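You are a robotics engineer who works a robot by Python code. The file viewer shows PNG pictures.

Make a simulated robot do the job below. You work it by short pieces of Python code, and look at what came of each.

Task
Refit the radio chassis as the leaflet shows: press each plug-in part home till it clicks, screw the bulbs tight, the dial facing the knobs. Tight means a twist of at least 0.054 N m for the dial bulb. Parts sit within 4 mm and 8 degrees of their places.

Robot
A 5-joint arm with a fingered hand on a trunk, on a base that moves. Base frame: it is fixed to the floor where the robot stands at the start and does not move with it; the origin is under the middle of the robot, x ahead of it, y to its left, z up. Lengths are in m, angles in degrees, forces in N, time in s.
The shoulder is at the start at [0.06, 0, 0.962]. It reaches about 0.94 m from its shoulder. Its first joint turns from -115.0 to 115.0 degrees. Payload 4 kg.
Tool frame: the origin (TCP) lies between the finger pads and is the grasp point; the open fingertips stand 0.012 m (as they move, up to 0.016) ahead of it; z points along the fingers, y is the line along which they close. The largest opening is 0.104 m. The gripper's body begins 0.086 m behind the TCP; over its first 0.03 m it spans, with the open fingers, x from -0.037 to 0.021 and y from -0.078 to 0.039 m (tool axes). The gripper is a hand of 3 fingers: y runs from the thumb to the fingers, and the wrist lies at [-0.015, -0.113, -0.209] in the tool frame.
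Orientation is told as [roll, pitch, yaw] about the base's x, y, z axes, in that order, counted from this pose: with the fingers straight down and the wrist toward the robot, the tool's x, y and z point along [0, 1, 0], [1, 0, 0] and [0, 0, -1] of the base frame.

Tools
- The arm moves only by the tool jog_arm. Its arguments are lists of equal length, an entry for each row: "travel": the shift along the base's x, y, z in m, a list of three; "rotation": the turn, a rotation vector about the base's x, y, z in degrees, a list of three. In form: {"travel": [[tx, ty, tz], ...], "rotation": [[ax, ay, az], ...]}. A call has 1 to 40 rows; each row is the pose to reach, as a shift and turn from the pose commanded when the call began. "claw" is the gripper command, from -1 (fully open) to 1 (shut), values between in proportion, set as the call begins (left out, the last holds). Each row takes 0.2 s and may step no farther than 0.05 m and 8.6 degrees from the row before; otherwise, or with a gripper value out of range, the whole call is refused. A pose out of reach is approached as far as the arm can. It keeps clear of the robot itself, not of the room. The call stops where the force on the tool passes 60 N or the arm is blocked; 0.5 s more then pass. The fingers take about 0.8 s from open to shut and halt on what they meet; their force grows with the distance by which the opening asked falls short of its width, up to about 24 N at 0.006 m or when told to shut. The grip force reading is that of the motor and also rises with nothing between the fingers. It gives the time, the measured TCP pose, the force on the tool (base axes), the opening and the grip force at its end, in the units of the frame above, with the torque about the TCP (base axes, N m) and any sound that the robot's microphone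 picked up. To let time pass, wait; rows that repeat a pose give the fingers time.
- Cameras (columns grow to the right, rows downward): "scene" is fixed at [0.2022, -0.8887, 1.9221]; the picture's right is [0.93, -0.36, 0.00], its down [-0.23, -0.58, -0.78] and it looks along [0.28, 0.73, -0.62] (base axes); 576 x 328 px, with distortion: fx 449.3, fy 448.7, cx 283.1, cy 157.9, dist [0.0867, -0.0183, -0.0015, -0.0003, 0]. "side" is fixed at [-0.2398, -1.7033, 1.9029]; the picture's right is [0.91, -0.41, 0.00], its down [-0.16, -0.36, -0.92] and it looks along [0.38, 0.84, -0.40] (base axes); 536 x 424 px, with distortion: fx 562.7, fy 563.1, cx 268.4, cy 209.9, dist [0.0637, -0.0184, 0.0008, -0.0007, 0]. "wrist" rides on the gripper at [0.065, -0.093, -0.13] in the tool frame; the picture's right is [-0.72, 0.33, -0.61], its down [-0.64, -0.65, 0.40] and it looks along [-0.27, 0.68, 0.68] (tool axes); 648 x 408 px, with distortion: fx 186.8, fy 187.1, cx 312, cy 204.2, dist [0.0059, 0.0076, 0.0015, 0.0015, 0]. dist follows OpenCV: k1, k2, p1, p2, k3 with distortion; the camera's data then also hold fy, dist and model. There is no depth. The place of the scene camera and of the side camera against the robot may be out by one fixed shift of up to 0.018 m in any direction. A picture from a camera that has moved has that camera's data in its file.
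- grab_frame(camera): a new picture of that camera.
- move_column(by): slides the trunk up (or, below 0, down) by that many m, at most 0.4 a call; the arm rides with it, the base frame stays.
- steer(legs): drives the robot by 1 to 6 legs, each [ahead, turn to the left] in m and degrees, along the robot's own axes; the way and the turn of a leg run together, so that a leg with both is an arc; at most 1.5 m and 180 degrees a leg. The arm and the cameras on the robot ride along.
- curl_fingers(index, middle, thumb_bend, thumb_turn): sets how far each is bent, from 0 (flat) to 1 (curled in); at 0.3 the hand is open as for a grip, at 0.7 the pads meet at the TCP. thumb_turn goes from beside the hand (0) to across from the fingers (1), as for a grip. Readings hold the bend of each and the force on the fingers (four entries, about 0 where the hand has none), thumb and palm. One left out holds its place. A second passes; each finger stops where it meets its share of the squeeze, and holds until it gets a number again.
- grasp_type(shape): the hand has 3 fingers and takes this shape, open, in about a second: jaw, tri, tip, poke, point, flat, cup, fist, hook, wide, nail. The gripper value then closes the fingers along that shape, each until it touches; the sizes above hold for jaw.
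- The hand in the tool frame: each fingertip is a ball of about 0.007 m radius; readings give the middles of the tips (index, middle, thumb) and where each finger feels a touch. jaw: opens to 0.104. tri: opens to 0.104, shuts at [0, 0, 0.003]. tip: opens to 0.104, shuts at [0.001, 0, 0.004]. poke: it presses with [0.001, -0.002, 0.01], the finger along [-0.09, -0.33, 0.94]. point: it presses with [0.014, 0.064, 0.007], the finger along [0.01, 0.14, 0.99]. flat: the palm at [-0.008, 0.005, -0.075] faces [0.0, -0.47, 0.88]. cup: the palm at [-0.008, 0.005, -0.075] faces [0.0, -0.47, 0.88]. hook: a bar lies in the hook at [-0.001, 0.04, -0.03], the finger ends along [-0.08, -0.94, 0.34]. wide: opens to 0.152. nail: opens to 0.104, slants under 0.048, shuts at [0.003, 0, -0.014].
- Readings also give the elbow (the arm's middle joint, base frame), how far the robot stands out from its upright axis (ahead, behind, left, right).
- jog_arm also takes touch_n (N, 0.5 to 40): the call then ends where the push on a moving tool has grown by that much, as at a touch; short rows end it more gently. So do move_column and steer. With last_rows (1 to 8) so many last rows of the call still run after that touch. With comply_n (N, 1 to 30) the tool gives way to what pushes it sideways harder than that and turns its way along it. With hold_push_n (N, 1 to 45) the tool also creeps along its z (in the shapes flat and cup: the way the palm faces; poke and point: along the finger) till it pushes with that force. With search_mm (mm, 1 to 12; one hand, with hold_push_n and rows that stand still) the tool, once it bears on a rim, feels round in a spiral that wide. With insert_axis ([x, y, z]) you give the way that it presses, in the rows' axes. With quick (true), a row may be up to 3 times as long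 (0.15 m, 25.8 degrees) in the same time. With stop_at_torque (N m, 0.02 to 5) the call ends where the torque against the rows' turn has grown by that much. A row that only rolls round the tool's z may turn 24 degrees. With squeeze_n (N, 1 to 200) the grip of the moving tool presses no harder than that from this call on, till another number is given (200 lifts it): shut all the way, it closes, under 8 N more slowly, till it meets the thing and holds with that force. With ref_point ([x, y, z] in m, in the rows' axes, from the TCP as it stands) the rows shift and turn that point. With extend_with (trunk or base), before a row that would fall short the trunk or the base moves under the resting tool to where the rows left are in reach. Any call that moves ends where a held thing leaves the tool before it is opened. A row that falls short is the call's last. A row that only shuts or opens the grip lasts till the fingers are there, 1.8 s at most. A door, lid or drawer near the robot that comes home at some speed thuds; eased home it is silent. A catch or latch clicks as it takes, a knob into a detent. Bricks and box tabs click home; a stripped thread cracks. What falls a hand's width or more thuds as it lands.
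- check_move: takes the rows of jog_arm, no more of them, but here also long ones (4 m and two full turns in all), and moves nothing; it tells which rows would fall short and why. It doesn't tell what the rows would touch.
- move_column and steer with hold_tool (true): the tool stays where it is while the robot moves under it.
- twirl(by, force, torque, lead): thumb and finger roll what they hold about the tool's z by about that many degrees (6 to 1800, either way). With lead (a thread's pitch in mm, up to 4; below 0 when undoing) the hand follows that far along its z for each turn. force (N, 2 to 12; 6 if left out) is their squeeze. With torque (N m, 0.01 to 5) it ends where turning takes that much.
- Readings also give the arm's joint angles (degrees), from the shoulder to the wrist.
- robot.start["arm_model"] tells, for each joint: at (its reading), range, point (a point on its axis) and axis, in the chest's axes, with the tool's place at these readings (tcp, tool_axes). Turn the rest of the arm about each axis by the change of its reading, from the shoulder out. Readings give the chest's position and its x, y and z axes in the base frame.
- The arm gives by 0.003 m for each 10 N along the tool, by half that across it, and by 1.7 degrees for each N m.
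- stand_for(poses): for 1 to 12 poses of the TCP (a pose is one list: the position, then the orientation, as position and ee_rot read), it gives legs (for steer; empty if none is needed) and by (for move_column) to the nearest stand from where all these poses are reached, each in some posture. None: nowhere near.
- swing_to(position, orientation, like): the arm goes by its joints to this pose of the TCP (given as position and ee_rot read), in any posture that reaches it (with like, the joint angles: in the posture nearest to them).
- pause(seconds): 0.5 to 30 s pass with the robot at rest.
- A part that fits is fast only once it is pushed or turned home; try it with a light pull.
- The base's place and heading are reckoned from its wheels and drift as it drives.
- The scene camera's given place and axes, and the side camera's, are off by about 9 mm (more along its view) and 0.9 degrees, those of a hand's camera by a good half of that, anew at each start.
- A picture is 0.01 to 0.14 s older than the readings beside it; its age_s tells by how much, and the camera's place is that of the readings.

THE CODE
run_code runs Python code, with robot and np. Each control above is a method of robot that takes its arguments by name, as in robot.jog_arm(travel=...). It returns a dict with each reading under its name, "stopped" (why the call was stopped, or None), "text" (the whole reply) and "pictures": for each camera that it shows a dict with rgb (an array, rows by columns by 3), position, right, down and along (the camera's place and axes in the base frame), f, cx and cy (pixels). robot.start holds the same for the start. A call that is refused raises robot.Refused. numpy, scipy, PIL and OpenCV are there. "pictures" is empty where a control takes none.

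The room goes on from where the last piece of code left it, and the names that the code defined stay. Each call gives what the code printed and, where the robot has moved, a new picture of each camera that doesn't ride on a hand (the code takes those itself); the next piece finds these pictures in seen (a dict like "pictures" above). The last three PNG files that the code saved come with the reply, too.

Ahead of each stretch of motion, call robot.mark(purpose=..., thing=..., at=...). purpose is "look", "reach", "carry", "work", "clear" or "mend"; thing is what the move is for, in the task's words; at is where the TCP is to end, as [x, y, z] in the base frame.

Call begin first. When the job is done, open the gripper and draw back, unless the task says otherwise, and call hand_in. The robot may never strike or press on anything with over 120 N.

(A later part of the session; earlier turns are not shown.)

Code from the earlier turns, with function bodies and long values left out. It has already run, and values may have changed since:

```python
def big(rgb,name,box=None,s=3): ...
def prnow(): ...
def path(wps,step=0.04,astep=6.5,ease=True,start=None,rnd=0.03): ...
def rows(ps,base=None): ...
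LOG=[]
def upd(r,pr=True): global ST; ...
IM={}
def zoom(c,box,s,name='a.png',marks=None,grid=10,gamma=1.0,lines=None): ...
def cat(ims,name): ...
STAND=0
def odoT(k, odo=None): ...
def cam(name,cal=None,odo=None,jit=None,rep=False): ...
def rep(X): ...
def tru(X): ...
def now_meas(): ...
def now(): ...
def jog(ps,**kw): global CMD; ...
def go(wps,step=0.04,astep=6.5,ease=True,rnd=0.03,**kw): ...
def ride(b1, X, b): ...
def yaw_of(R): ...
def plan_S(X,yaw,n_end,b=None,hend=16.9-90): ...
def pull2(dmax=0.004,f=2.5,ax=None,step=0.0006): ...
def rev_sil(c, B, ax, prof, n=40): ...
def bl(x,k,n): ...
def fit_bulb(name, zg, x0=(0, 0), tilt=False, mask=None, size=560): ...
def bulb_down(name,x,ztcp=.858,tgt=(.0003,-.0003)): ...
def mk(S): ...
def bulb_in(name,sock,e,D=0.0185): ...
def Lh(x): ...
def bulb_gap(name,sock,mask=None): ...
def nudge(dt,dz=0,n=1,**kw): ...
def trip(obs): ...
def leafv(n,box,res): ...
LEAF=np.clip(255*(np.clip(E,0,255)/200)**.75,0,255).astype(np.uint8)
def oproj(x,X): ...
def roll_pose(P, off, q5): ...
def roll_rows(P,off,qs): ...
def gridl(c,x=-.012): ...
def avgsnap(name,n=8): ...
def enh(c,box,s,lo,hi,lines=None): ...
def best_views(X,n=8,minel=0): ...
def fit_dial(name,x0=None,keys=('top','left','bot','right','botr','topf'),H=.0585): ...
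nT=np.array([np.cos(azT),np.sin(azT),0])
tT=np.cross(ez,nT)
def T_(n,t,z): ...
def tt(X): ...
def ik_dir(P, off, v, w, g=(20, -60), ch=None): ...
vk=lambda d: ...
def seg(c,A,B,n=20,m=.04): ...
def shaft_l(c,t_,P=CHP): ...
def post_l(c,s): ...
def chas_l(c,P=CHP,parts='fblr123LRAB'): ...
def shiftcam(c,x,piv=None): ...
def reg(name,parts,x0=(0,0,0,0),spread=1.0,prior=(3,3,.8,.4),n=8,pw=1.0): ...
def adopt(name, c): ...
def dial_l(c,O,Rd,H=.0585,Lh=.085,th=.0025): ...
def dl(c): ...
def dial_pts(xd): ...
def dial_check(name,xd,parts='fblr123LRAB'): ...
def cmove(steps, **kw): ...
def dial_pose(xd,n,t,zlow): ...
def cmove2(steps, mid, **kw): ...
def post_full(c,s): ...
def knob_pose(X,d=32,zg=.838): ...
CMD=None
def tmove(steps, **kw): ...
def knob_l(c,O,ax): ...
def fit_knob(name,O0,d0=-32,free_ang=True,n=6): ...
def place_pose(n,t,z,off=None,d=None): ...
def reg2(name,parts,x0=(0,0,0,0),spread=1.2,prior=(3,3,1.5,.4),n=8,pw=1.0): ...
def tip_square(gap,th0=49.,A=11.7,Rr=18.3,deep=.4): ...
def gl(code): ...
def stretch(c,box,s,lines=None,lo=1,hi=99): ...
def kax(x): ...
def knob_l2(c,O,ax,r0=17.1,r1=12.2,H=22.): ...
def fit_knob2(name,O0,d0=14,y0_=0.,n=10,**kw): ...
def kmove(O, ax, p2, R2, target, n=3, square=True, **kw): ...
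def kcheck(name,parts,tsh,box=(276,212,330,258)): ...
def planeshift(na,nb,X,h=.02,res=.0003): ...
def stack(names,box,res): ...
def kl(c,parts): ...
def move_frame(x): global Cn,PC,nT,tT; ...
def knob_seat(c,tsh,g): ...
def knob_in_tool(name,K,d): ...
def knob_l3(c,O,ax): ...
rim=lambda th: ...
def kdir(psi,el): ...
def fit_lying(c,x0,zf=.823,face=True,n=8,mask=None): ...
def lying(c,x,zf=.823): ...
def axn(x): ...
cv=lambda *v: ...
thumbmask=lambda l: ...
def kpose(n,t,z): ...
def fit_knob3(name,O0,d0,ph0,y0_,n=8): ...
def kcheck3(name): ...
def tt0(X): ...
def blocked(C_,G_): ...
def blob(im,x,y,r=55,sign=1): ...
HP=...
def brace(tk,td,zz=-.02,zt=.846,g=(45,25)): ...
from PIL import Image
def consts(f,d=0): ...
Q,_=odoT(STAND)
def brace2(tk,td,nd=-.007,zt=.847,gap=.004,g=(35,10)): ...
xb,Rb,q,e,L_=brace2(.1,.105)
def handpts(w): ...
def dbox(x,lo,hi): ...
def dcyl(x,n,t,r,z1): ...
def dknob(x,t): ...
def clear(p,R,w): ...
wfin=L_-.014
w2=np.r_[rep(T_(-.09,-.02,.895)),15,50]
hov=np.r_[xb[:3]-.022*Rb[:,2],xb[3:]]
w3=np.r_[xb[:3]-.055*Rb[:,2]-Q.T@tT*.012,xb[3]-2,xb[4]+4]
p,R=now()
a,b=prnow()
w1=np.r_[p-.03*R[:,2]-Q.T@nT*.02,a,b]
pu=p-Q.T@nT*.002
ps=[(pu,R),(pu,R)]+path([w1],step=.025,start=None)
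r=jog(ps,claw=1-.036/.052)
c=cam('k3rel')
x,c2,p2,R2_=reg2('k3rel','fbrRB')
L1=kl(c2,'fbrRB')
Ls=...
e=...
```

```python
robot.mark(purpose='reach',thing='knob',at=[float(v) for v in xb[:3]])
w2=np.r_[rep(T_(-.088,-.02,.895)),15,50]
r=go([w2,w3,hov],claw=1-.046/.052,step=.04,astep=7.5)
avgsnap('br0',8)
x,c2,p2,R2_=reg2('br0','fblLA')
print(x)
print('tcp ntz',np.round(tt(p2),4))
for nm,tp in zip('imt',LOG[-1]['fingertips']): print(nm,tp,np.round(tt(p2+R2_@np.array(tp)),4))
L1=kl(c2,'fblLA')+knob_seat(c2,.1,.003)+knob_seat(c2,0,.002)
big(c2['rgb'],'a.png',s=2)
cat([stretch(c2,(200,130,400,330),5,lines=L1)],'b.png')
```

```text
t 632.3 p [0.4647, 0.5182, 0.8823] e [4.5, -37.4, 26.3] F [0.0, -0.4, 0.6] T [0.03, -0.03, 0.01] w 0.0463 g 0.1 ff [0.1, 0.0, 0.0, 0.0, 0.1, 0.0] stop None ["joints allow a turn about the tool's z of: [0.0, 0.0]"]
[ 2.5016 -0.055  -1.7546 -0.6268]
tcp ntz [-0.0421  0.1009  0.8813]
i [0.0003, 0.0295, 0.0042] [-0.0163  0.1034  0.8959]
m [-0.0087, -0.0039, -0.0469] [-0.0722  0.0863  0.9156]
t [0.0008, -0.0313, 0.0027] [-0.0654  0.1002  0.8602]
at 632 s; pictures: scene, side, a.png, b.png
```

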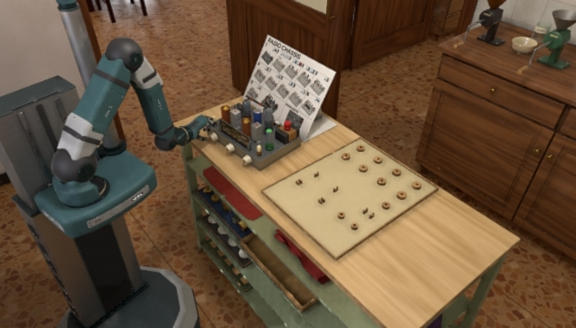

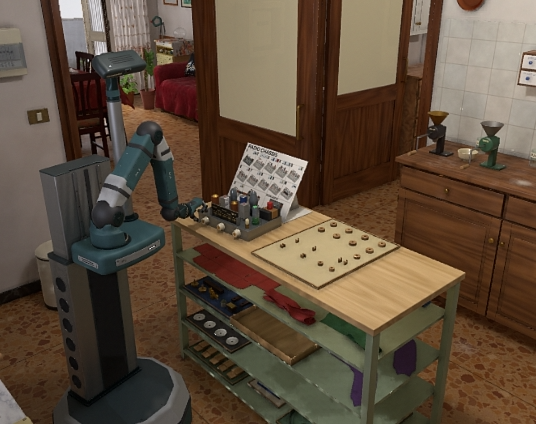

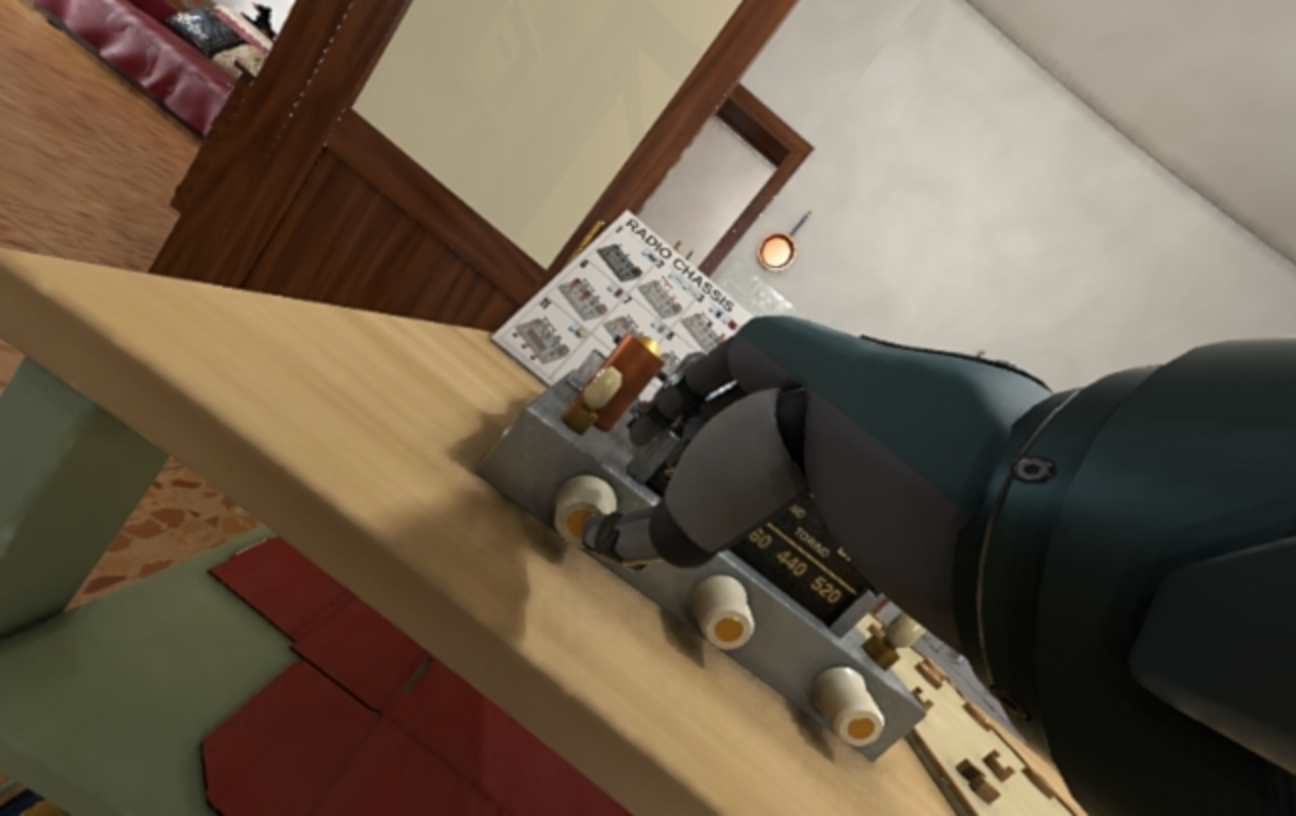

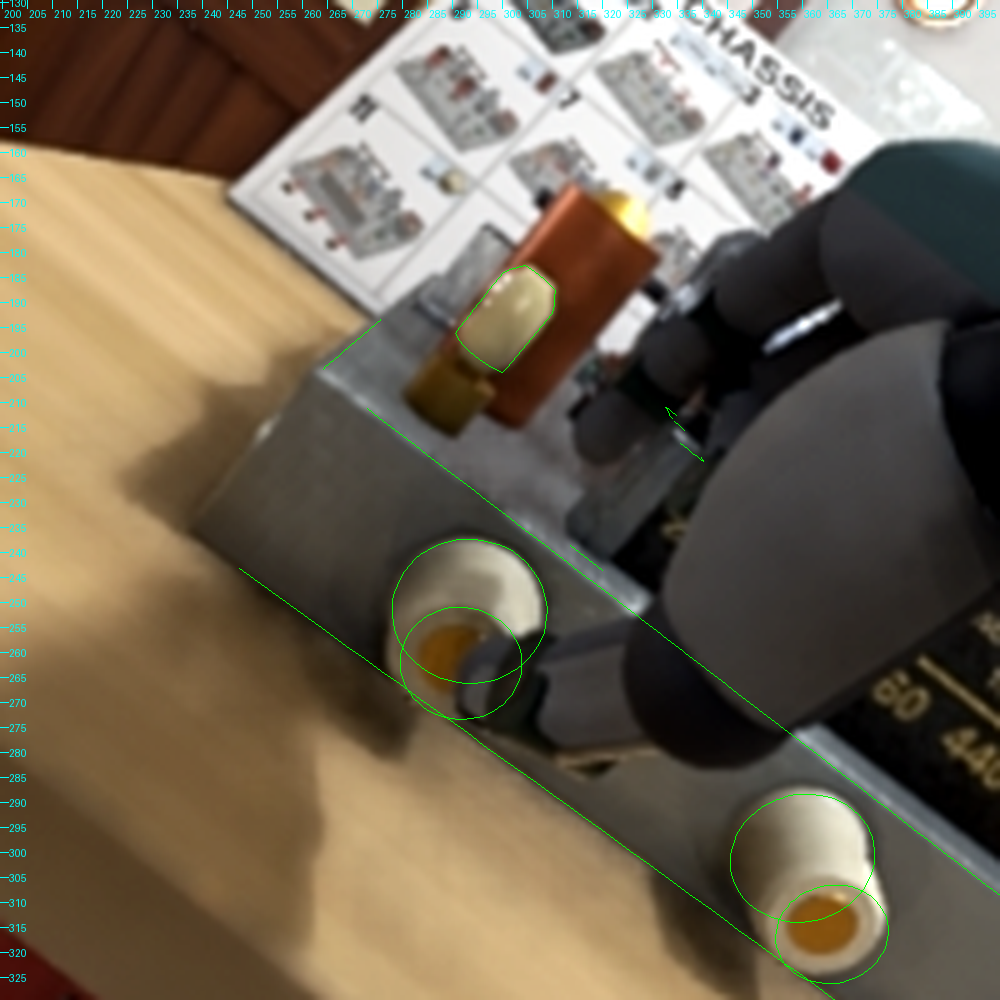

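```python
r=cmove([(3,.3,-4.5),(6,.5,-9),(9,.8,-13.5),(11.3,1,-17),(11.6,1,-19),(11.8,1,-21)],claw=1-.042/.052,touch_n=4)
print(r['text'])
p,R=now_meas()
for nm,tp in zip('imt',LOG[-1]['fingertips']): print(nm,tp,np.round(tt(tru(p+R@np.array(tp))),4))
avgsnap('br1',6)
c=cam('br1')
cat([stretch(c,(250,160,370,300),7)],'a.png')
```

```text
t 633.9 p [0.474, 0.5227, 0.8619] e [4.7, -37.4, 26.0] F [-0.8, -0.5, 1.8] T [0.01, -0.02, -0.01] w 0.0422 g 0.0 ff [1.4, 0.0, 0.0, 0.0, 0.0, 0.0] stop None ['touch: [[-0.0003, 0.025, 0.0081], -, -]', "joints allow a turn about the tool's z of: [0.0, 0.0]"]
time_s: 633.9
position: [0.474, 0.5227, 0.8619]
ee_rot: [4.7, -37.4, 26.0]
force: [-0.8, -0.5, 1.8]
wrist_torque: [0.01, -0.02, -0.01]
width: 0.0422
grip_force: 0.0
shape: tip
bend: [0.53, 0.93, 0.53, 1.0]
finger forces: [1.4, 0.0, 0.0, 0.0, 0.0, 0.0]
fingertips: [[-0.0005, 0.0284, 0.004], [-0.0087, -0.0039, -0.0469], [0.0002, -0.0289, 0.0032]]
touch: [[-0.0003, 0.025, 0.0081], -, -]
joint angles: [-93.3, 42.2, 0.0, 132.9, 0.0, -69.6, 3.9]
elbow: [0.2362, 0.3653, 1.3065]
joints allow a turn about the tool's z of: [0.0, 0.0]
trunk travel left (down, up): [-0.594, 0.396]
robot x, y, heading: [-0.0127, 0.2898, -63.4]
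stands out: [0.286, 0.286, 0.573, 0.326]
chest position: [-0.0106, 0.2912, 1.0819]
chest axes: [[0.4498, -0.8931, 0.0], [0.8931, 0.4498, -0.0001], [0.0001, 0.0, 1.0]]
i [-0.0005, 0.0284, 0.004] [-0.0085  0.1032  0.8759]
m [-0.0087, -0.0039, -0.0469] [-0.0635  0.0867  0.8961]
t [0.0002, -0.0289, 0.0032] [-0.0545  0.1004  0.8418]
at 634 s; pictures: scene, side, a.png
```

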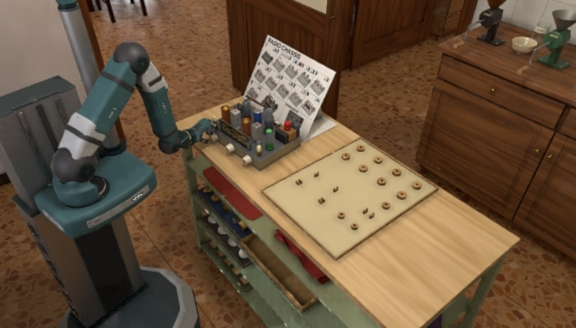

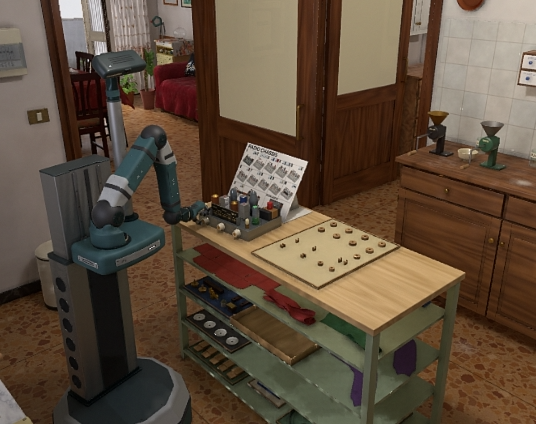

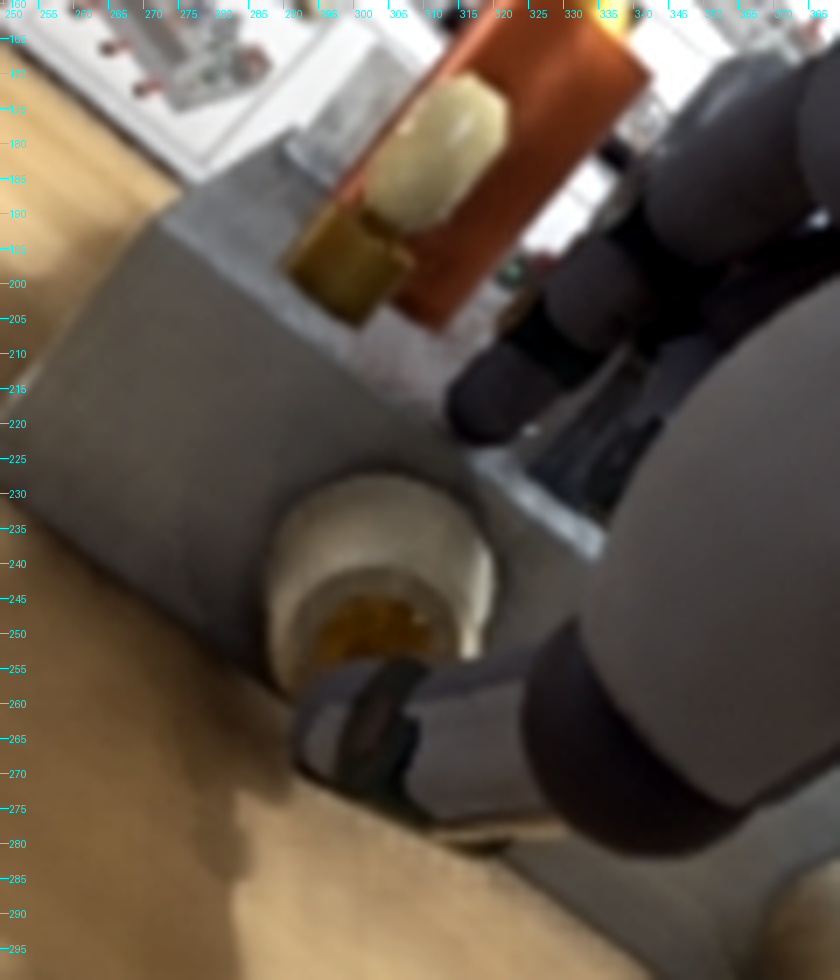

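```python
p,R=now()
robot.mark(purpose='work',thing='knob',at=[float(v) for v in p+.006*R[:,2]])
def rep_f():
    l=LOG[-1];p,R=now_meas();F_=Q@np.array(l['force'])
    print('F ntz',np.round([F_@nT,F_@tT,F_[2]],1),'Ftool',np.round(R.T@np.array(l['force']),1),'ff',l['finger forces'],'w',l['width'],'g',l['grip_force'],'touch',l['touch'])
    for nm,tp in zip('i.t',l['fingertips']):
        if nm!='.': print(' ',nm,tp,np.round(tt(tru(p+R@np.array(tp))),4))
    print([s for s in l['text'].split('\n') if 'heard' in s], l['stopped'])
r=cmove([(1.5,0,-.8),(2.6,0,-1.6),(3.3,0,-2.4),(3.3,0,-2.4)],claw=1,squeeze_n=10)
rep_f()
avgsnap('br2',4)
cat([stretch(cam('br2'),(250,160,370,300),6)],'a.png')
```

```text
t 635.1 p [0.4766, 0.5244, 0.8602] e [4.6, -37.6, 26.1] F [-0.6, 0.2, 4.6] T [0.02, -0.1, 0.03] w 0.0391 g 5.8 ff [5.1, 0.1, 0.1, 0.1, 2.5, 0.0] stop None ['touch: [[-0.0017, 0.0268, 0.0089], -, [0.0004, -0.017, 0.006]]', "joints allow a turn about the tool's z of: [0.0, 0.0]"]
F ntz [-0.5  0.4  4.6] Ftool [ 0.8  2.4 -3.9] ff [5.1, 0.1, 0.1, 0.1, 2.5, 0.0] w 0.0391 g 5.8 touch [[-0.0017, 0.0268, 0.0089], None, [0.0004, -0.017, 0.006]]
  i [-0.0005, 0.0286, 0.0041] [-0.0053  0.1039  0.8744]
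  t [0.0007, -0.022, 0.0019] [-0.0468  0.1017  0.8453]
[] None
at 635 s; pictures: scene, side, a.png
```

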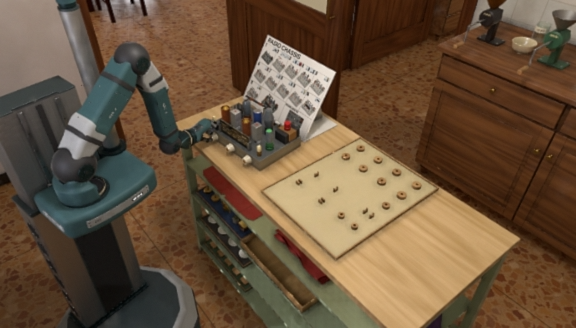

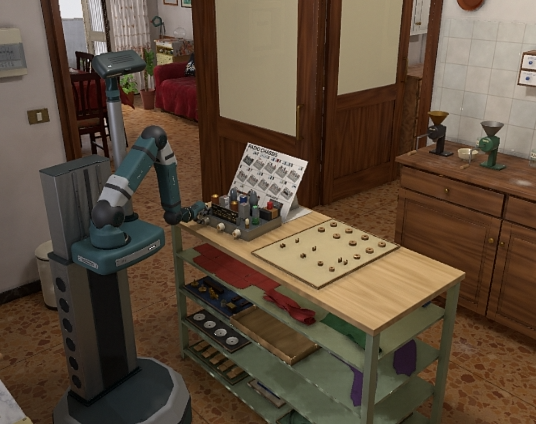

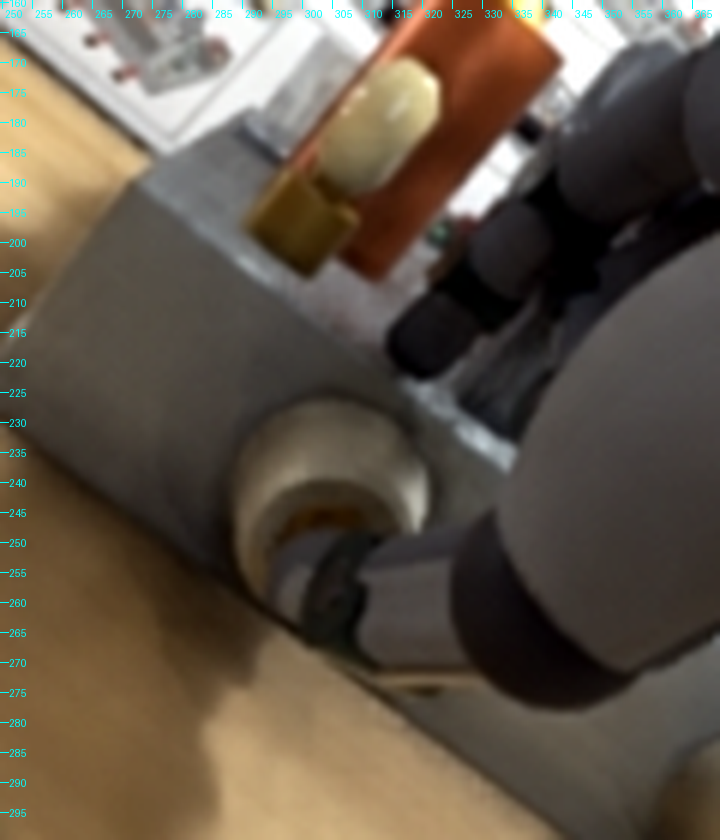

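```python
r=cmove([(.7,0,-1),(1.4,0,-2),(2.1,0,-3),(2.1,0,-3),(2.1,0,-3)],claw=1,squeeze_n=16)
rep_f()
avgsnap('br3',4)
cat([stretch(cam('br3'),(250,160,370,300),6)],'a.png')
```

```text
t 638.2 p [0.4777, 0.5236, 0.8609] e [4.7, -37.8, 26.0] F [-6.6, -2.9, 12.0] T [0.1, -0.23, -0.01] w 0.0384 g 4.5 ff [11.4, 0.0, 0.0, 0.0, 4.7, 0.0] stop None ['mean force: [-6.87, -2.65, 11.73]', 'touch: [[-0.0016, 0.0278, 0.0095], -, [0.0005, -0.0188, 0.0069]]', "joints allow a turn about the tool's z of: [0.0, 0.0]"]
F ntz [-7.2 -0.3 12. ] Ftool [  1.4   1.7 -13.8] ff [11.4, 0.0, 0.0, 0.0, 4.7, 0.0] w 0.0384 g 4.5 touch [[-0.0016, 0.0278, 0.0095], None, [0.0005, -0.0188, 0.0069]]
  i [-0.0005, 0.0286, 0.0041] [-0.0046  0.1027  0.8752]
  t [0.0007, -0.022, 0.0019] [-0.046   0.1006  0.846 ]
[] None
at 638 s; pictures: scene, side, a.png
```

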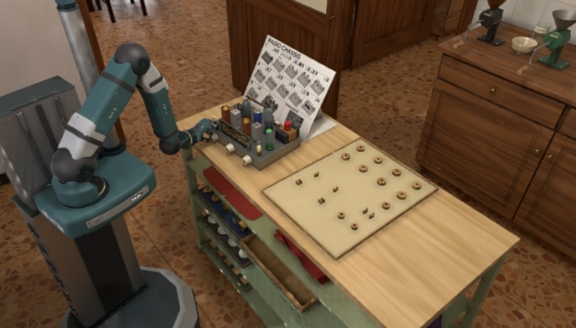

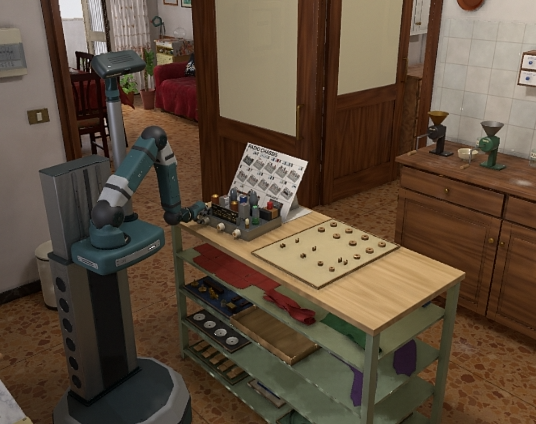

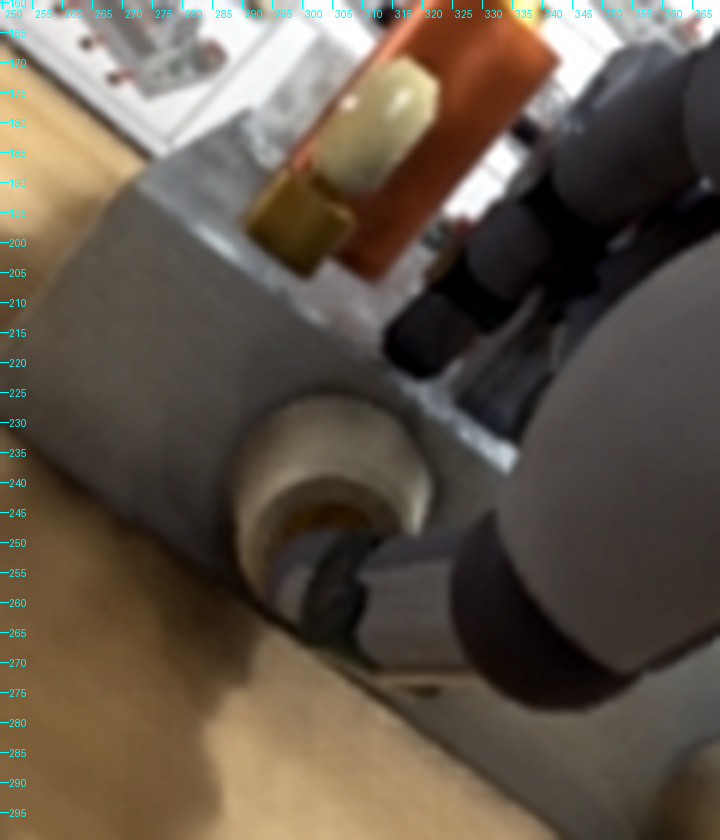

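```python
print(LOG[-1]['bend'])
cmd_keep=CMD
r=robot.curl_fingers(thumb_bend=.64)
upd(r)
print(r['text'])
rep_f()
avgsnap('br4',4)
cat([stretch(cam('br4'),(250,160,370,300),6)],'a.png')
```

```text
[0.53, 0.96, 0.57, 1.0]
t 641.2 p [0.4766, 0.5244, 0.8602] e [4.7, -37.4, 26.2] F [-8.3, -4.3, 10.8] T [-0.04, -0.14, 0.03] w 0.036 g 9.6 ff [9.2, 0.1, 0.1, 0.0, 9.1, 0.0] stop None ['mean force: [-8.11, -3.26, 11.04]', 'touch: [[-0.0021, 0.0294, 0.0099], -, [-0.0005, -0.0177, 0.007]]']
time_s: 641.2
position: [0.4766, 0.5244, 0.8602]
ee_rot: [4.7, -37.4, 26.2]
force: [-8.3, -4.3, 10.8]
mean force: [-8.11, -3.26, 11.04]
wrist_torque: [-0.04, -0.14, 0.03]
width: 0.036
grip_force: 9.6
shape: fingers
bend: [0.52, 0.96, 0.63, 1.0]
finger forces: [9.2, 0.1, 0.1, 0.0, 9.1, 0.0]
fingertips: [[0.0002, 0.0303, 0.0038], [-0.0089, -0.0036, -0.0513], [0.0004, -0.0204, 0.0046]]
touch: [[-0.0021, 0.0294, 0.0099], -, [-0.0005, -0.0177, 0.007]]
joint angles: [-93.2, 42.9, 0.0, 132.2, 0.0, -69.6, 3.9]
elbow: [0.2389, 0.3645, 1.3065]
trunk travel left (down, up): [-0.594, 0.396]
robot x, y, heading: [-0.0127, 0.2898, -63.4]
stands out: [0.286, 0.286, 0.576, 0.326]
chest position: [-0.0127, 0.2895, 1.0802]
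chest axes: [[0.4498, -0.8931, 0.0001], [0.8931, 0.4498, 0.0015], [-0.0013, -0.0006, 1.0]]
F ntz [-9.3 -0.9 10.8] Ftool [  1.   -0.9 -14.2] ff [9.2, 0.1, 0.1, 0.0, 9.1, 0.0] w 0.036 g 9.6 touch [[-0.0021, 0.0294, 0.0099], None, [-0.0005, -0.0177, 0.007]]
  i [0.0002, 0.0303, 0.0038] [-0.0042  0.1047  0.8756]
  t [0.0004, -0.0204, 0.0046] [-0.0439  0.1018  0.8442]
[] None
at 641 s; pictures: scene, side, a.png
```

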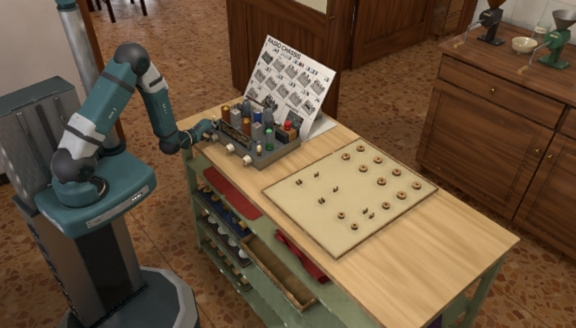

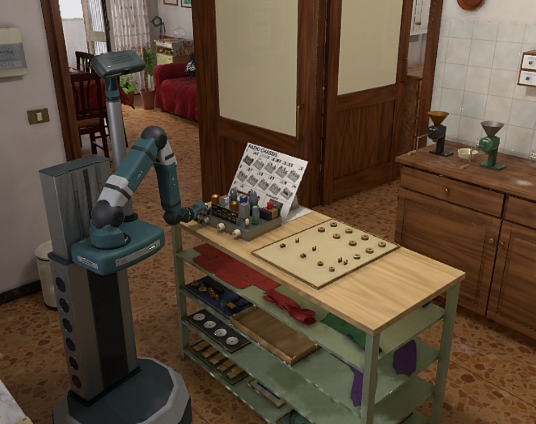

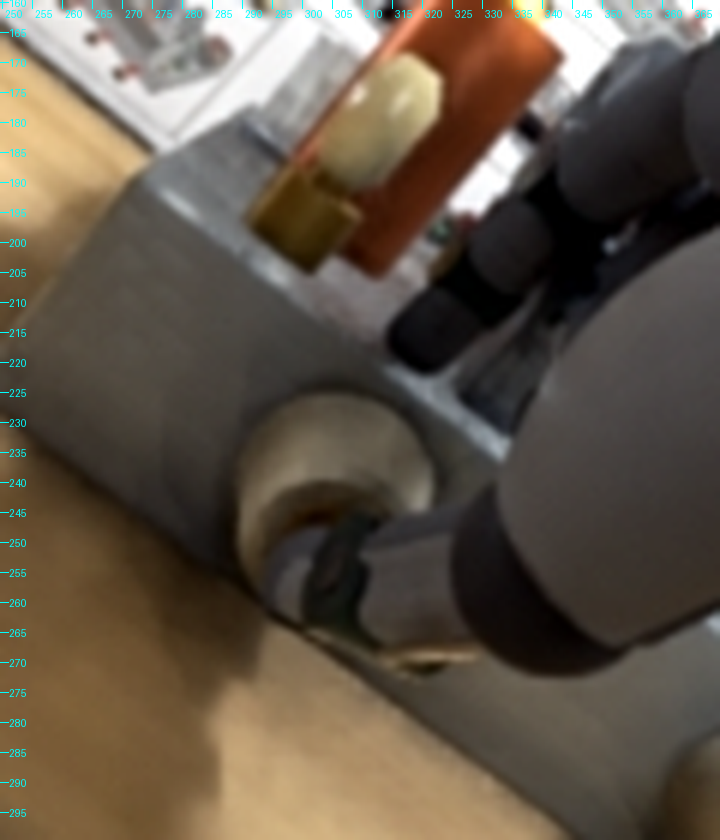

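```python
r=cmove([(-.3,0,-1),(-.6,0,-2)],squeeze_n=24)
rep_f()
r=robot.curl_fingers(index=.58,thumb_bend=.70)
upd(r)
print(r['bend'])
rep_f()
avgsnap('br5',4)
cat([stretch(cam('br5'),(250,160,370,300),6)],'a.png')
```

```text
t 641.9 p [0.4755, 0.5235, 0.8599] e [4.7, -37.8, 26.1] F [-8.0, -2.9, 11.7] T [0.09, -0.26, 0.05] w 0.0362 g 9.8 ff [12.2, 0.0, 0.0, 0.1, 7.1, 0.0] stop None ['touch: [[-0.0033, 0.0304, 0.0083], -, [0.0003, -0.0165, 0.0069]]', "joints allow a turn about the tool's z of: [0.0, 0.0]"]
F ntz [-8.5  0.3 11.7] Ftool [  2.1   0.5 -14.3] ff [12.2, 0.0, 0.0, 0.1, 7.1, 0.0] w 0.0362 g 9.8 touch [[-0.0033, 0.0304, 0.0083], None, [0.0003, -0.0165, 0.0069]]
  i [-0.0009, 0.0314, 0.0032] [-0.005   0.1031  0.8766]
  t [0.0004, -0.0201, 0.004] [-0.0453  0.1014  0.8445]
[] None
t 642.7 p [0.4753, 0.5213, 0.8588] e [5.1, -37.5, 25.7] F [-10.3, -8.0, 12.1] T [0.16, -0.05, -0.08] w 0.0349 g 12.2 ff [10.6, 0.0, 0.0, 0.0, 13.6, 0.1] stop None ['mean force: [-9.49, -7.13, 12.01]', 'touch: [[0.0051, 0.0317, 0.0103], -, [0.0012, -0.0138, 0.0082]]']
[0.51, 0.96, 0.67, 1.0]
F ntz [-12.5  -3.6  12.1] Ftool [ -1.2  -2.7 -17.5] ff [10.6, 0.0, 0.0, 0.0, 13.6, 0.1] w 0.0349 g 12.2 touch [[0.0051, 0.0317, 0.0103], None, [0.0012, -0.0138, 0.0082]]
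  i [0.0055, 0.0314, 0.0053] [-0.0054  0.1076  0.8741]
  t [0.0014, -0.0191, 0.0042] [-0.0456  0.1006  0.844 ]
[] None
at 643 s; pictures: scene, side, a.png
```

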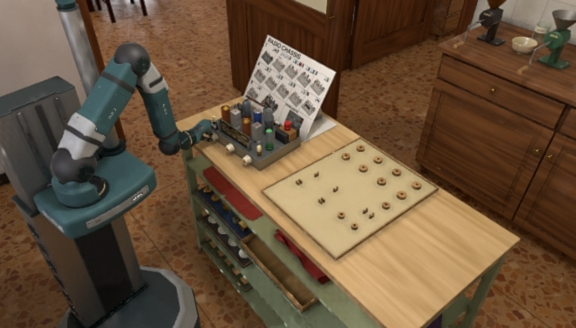

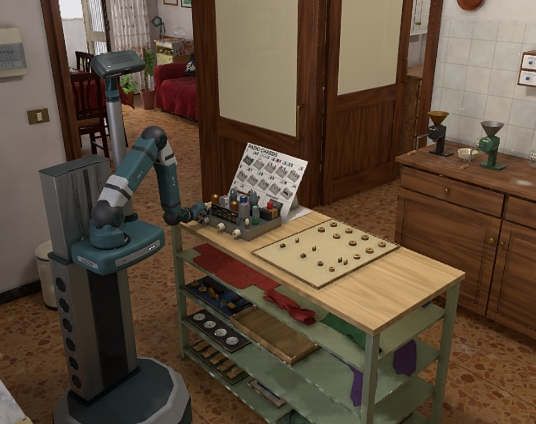

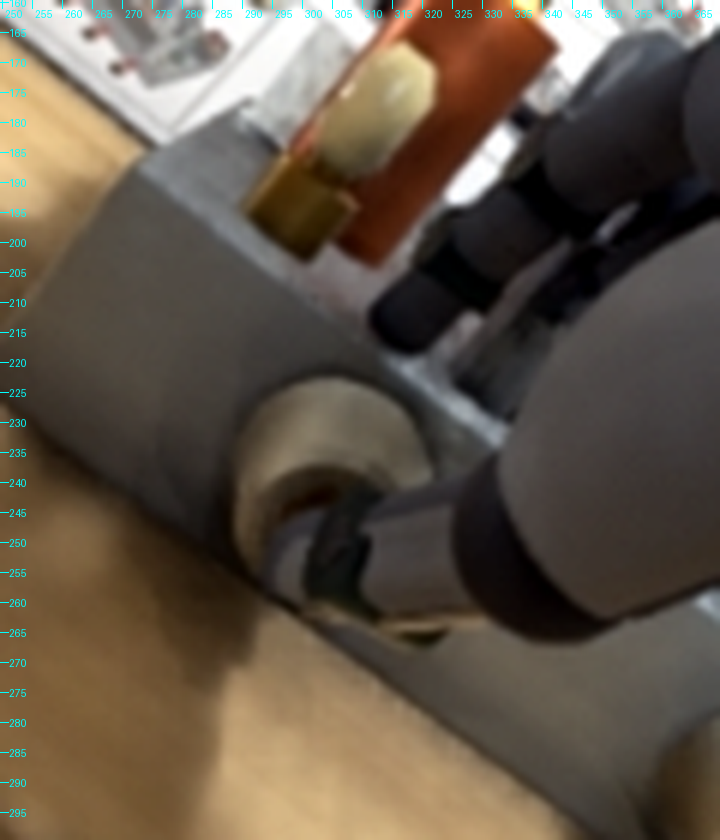

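```python
r=robot.curl_fingers(thumb_bend=.76)
upd(r)
print(r['bend'])
rep_f()
avgsnap('br6',4)
cat([stretch(cam('br5'),(250,160,370,300),5),stretch(cam('br6'),(250,160,370,300),5)],'a.png')
```

```text
t 643.7 p [0.4752, 0.522, 0.8566] e [5.1, -37.4, 25.9] F [-11.4, -7.9, 7.6] T [0.14, 0.0, -0.05] w 0.0318 g 14.1 ff [11.6, 0.0, 0.0, 0.1, 16.3, 0.0] stop None ['mean force: [-10.75, -7.58, 9.29]', 'touch: [[0.0076, 0.0314, 0.0087], -, [0.0022, -0.0088, 0.0079]]']
[0.49, 0.96, 0.69, 1.0]
F ntz [-13.5  -3.1   7.6] Ftool [ -0.8  -6.3 -14.5] ff [11.6, 0.0, 0.0, 0.1, 16.3, 0.0] w 0.0318 g 14.1 touch [[0.0076, 0.0314, 0.0087], None, [0.0022, -0.0088, 0.0079]]
  i [0.0078, 0.0336, 0.0053] [-0.0038  0.1108  0.8734]
  t [0.0029, -0.0133, 0.0041] [-0.0411  0.1031  0.8455]
[] None
at 644 s; pictures: scene, side, a.png
```

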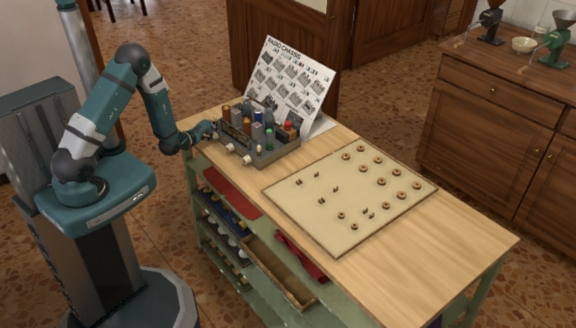

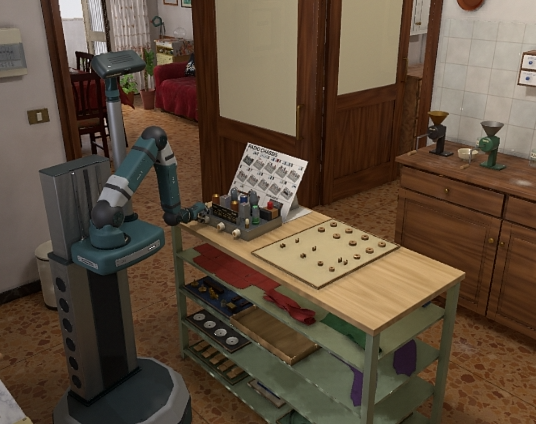

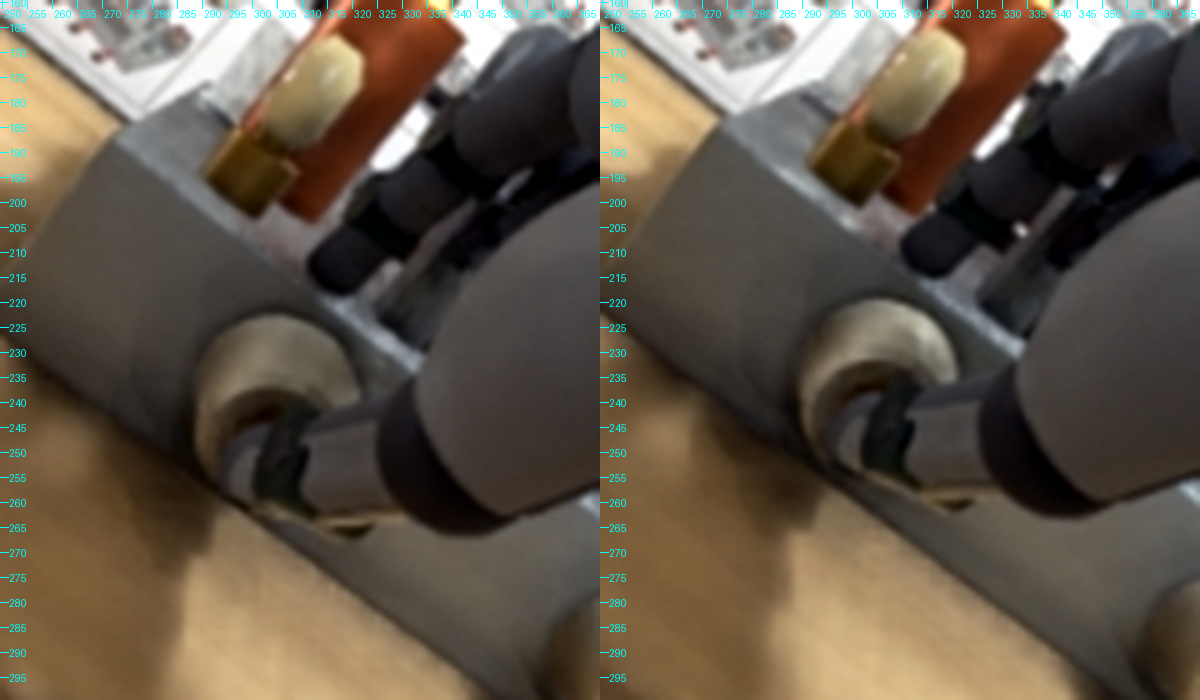

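```python
pm,Rm=now_meas();a,b=prnow();p,R=now()
print(np.round(p-pm,4),a,b)
w1=np.r_[pm-.006*R[:,2]-Q.T@nT*.001,a,b]
w2=np.r_[pm-.045*R[:,2],a,b]
w3=np.r_[rep(T_(-.085,.085,.945)),5,15]
ps=path([w1,w2,w3],step=.03)
for P_i in ps:
    c=clear(P_i[0],P_i[1],.056); o=sorted(c.items(),key=lambda kv:kv[1][0])[:3]
    print(np.round(tt(tru(P_i[0]))*1000,0),[(k,round(v[0]*1000),v[1]) for k,v in o])
```

```text
[ 0.004   0.0028 -0.0028] 37.39999999999999 4.2
[-39.  99. 865.] [('postL', 5, 'itip'), ('chassis', 7, 'itip'), ('dial', 10, 'itip')]
[-56.  95. 889.] [('postL', 12, 'itip'), ('dial', 14, 'idip'), ('chassis', 30, 'itip')]
[-65.  93. 904.] [('dial', 16, 'idip'), ('postL', 20, 'itip'), ('rear', 40, 'idip')]
[-70.  91. 915.] [('dial', 20, 'idip'), ('postL', 26, 'itip'), ('rear', 42, 'idip')]
[-75.  89. 924.] [('dial', 24, 'idip'), ('postL', 33, 'itip'), ('rear', 42, 'ipip')]
[-80.  87. 934.] [('dial', 28, 'idip'), ('postL', 40, 'itip'), ('rear', 42, 'ipip')]
[-83.  86. 942.] [('dial', 32, 'idip'), ('rear', 42, 'ipip'), ('postL', 45, 'itip')]
[-85.  85. 945.] [('dial', 34, 'idip'), ('rear', 43, 'ipip'), ('postL', 48, 'idip')]
at 644 s; pictures: none, as the robot has not moved
```

```python
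robot.mark(purpose='clear',thing='knob',at=[float(v) for v in w3[:3]])
ps2=[(pm-Q.T@nT*.001+np.array([0,0,.001]),R)]+ps
r=jog(ps2,claw=1-.056/.052)
print(r['text'])
avgsnap('br7',8)
x,c2,p2,R2_=reg2('br7','fblLA',prior=(6,4,1.5,1.5))
print(x)
L1=kl(c2,'fblLA')+knob_seat(c2,.1,.002)+knob_seat(c2,0,.002)+knob_seat(c2,-.1,.002)
big(c2['rgb'],'a.png',s=2)
cat([stretch(c2,(210,170,400,380),5,lines=L1)],'b.png')
print(np.round(tt(c2['position']),4))
```

```text
t 646.0 p [0.4327, 0.4885, 0.9454] e [10.0, -3.8, 16.3] F [0.9, -0.6, 0.1] T [0.03, 0.04, 0.0] w 0.0581 g 0.0 ff [0.1, 0.0, 0.0, 0.1, 0.0, 0.0] stop None ["joints allow a turn about the tool's z of: [0.0, 0.0]"]
time_s: 646.0
position: [0.4327, 0.4885, 0.9454]
ee_rot: [10.0, -3.8, 16.3]
force: [0.9, -0.6, 0.1]
wrist_torque: [0.03, 0.04, 0.0]
width: 0.0581
grip_force: 0.0
shape: tip
bend: [0.48, 0.93, 0.48, 1.0]
finger forces: [0.1, 0.0, 0.0, 0.1, 0.0, 0.0]
fingertips: [[-0.0001, 0.0354, 0.0035], [-0.0087, -0.004, -0.0464], [-0.0006, -0.0365, 0.0031]]
joint angles: [-91.5, 12.7, 0.0, 130.9, 0.0, -5.5, 15.0]
elbow: [0.1096, 0.2892, 1.4029]
joints allow a turn about the tool's z of: [0.0, 0.0]
trunk travel left (down, up): [-0.594, 0.396]
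robot x, y, heading: [-0.0127, 0.2898, -63.4]
stands out: [0.286, 0.286, 0.538, 0.326]
chest position: [-0.0104, 0.2898, 1.0817]
chest axes: [[0.4498, -0.8931, 0.0], [0.8931, 0.4498, -0.0001], [0.0, 0.0, 1.0]]
[ 0.3251 -3.8254 -2.039   0.7379]
[-0.1959  0.1337  1.0811]
at 646 s; pictures: scene, side, a.png, b.png
```

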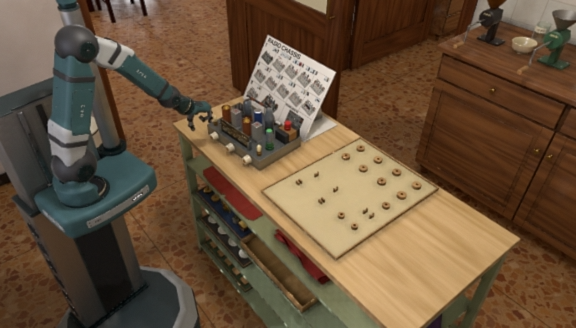

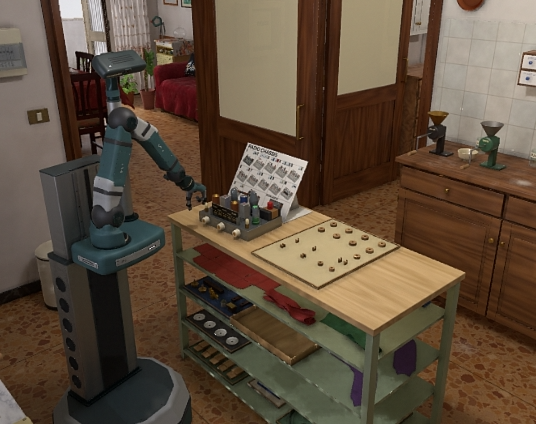

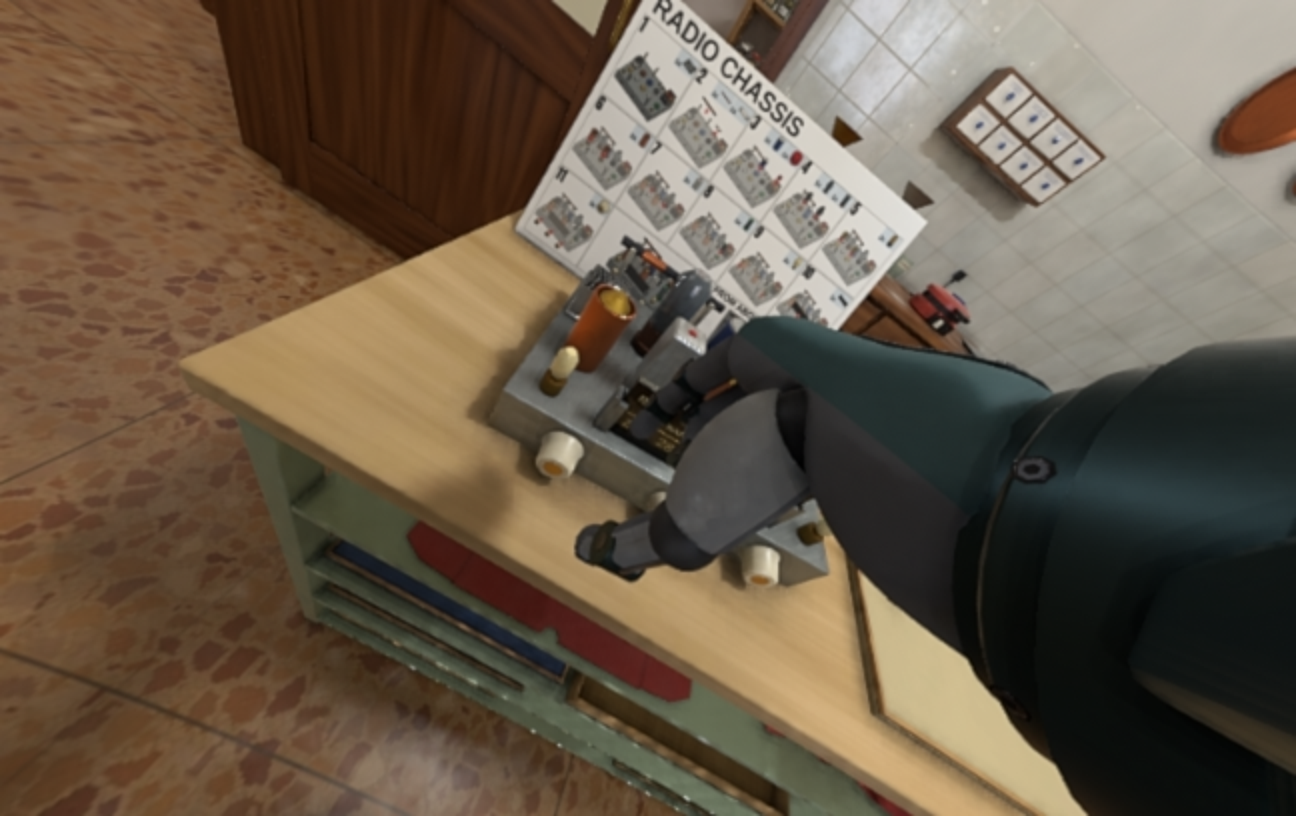

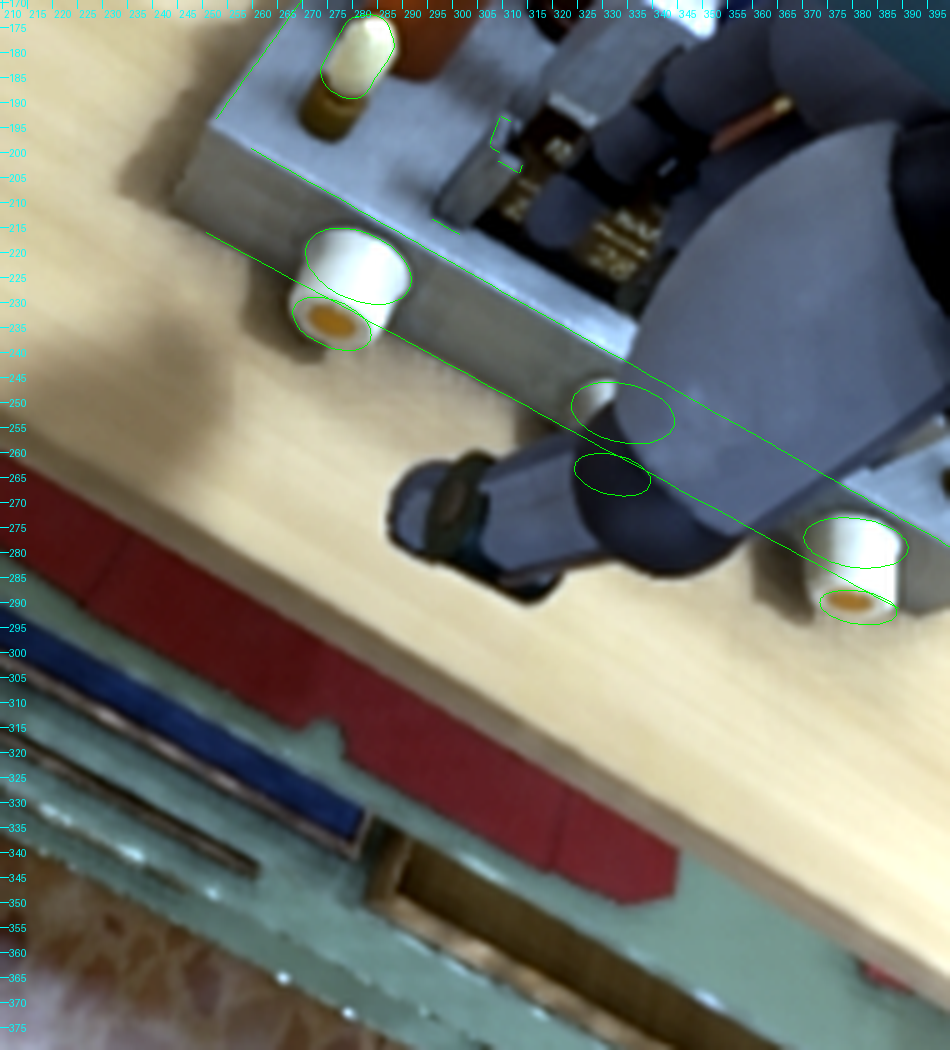

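```python
print(type(LEAF), (LEAF.keys() if isinstance(LEAF,dict) else np.shape(LEAF)))
print(type(IM), len(IM))
print(list(IM.keys()) if isinstance(IM,dict) else '')
import os
print(sorted(os.listdir('.')))
```

```text
<class 'numpy.ndarray'> (800, 1160, 3)
<class 'dict'> 207
['w0', 'w1', 'scene', 'side', 'w2', 'w3', 'w4', 'w5', 'w6', 'w7', 'w8', 'w9', 'w10', 'w11', 'w12', 'w13', 'w14', 'w15', 'w16', 'w17', 'w18', 'w19', 'w20', 'w21', 'w22', 'w23', 'w24', 'w25', 'w26', 'w27', 'w28', 'w29', 'w30', 'w31', 'w32', 'w33', 'w34', 'g_cap', 'w35', 'w36', 'w37', 'w38', 'g_redplug', 'w39', 'w40', 'w41', 'w42', 'w43', 'w44', 'g_tubeB', 'l_tubeB', 'w45', 'w46', 'w47', 'g_tubeK', 'l_tubeK', 'w48', 'w49', 'w50', 'g_y1', 'l_y1', 'w51', 'w52', 'g_y2', 'l_y2', 'w53', 'w54', 'g_sh1', 'l_sh1', 'w55', 'g_sh1b', 'l_sh1b', 'w56', 'w57', 'w58', 'w59', 'w60', 'g_sh2', 'w61', 'w62', 'w63', 'g_if1', 'l_if1', 'w64', 'w65', 'w66', 'w67', 'w68', 'w69', 'g_if2', 'l_if2', 'w70', 'w71', 'w72', 'w73', 'w74', 'g_eye', 'l_eye', 'w75', 'w76', 'w77', 'g_b1', 'l_b1', 'w78', 'w79', 'w80', 'w81', 'w82', 'w83', 'w84', 'w85', 'w86', 'w87', 'l_b2', 'w88', 'w89', 'w90', 'w90b', 'w91', 'w92', 'w93', 'w94', 'w95', 'g_dial', 'l_dial', 'w96', 'w97', 'w98', 'w99', 'w100', 'w101', 'w102', 'w103', 'w104', 'w105', 'w106', 'w107', 'w108', 'w109', 'w110', 'w111', 'w112', 'w113', 'w114', 'w115', 'w116', 'w117', 'w118', 'w119', 'w120', 'w121', 'w122', 'w123', 'w124', 'w125', 'w126', 'w127', 'w128', 'w129', 'w130', 'w131', 'w132', 'w133', 'w134', 'w135', 'w136', 'w137', 'w138', 'w139', 'w140', 'w141', 'w142', 'w143', 'w144', 'w145', 'w146', 'w147', 'w148', 'w149', 'w150', 'w151', 'w152', 'w153', 'w154', 'w155', 'w156', 'w157', 'w158', 'w159', 'w160', 'w161', 'w162', 'w163', 'w164', 'w165', 'w166', 'w167', 'k3hold', 'k3rel',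 'br0', 'br1', 'br2', 'br3', 'br4', 'br5', 'br6', 'br7']
['.link', '.mark', '.new', '.shown', 'a.png', 'b.png', 'c.png', 'now.json', 'pics', 'printed.txt', 's.png', 'scene_n.png', 'side_n.png', 'w1.png', 'w12.png', 'w13.png', 'w2.png', 'w26.png', 'w3.png', 'w32.png', 'w33.png', 'w34.png', 'w36.png', 'w4.png', 'w56.png', 'w57.png', 'w60.png', 'w61.png', 'w63.png', 'w64.png', 'w68.png', 'w70.png', 'w73.png', 'w75.png', 'w76.png', 'w78.png', 'w86.png', 'w88.png', 'w95.png', 'w96.png', 'wrist_n.png']
at 646 s; pictures: none, as the robot has not moved
```

```python
im=np.clip(LEAF,0,255).astype(np.uint8) if LEAF.max()>2 else (np.clip(LEAF,0,1)*255).astype(np.uint8)
Image.fromarray(im).resize((1595,1100),Image.LANCZOS).save('a.png')
```

```text
at 646 s; pictures: a.png
```

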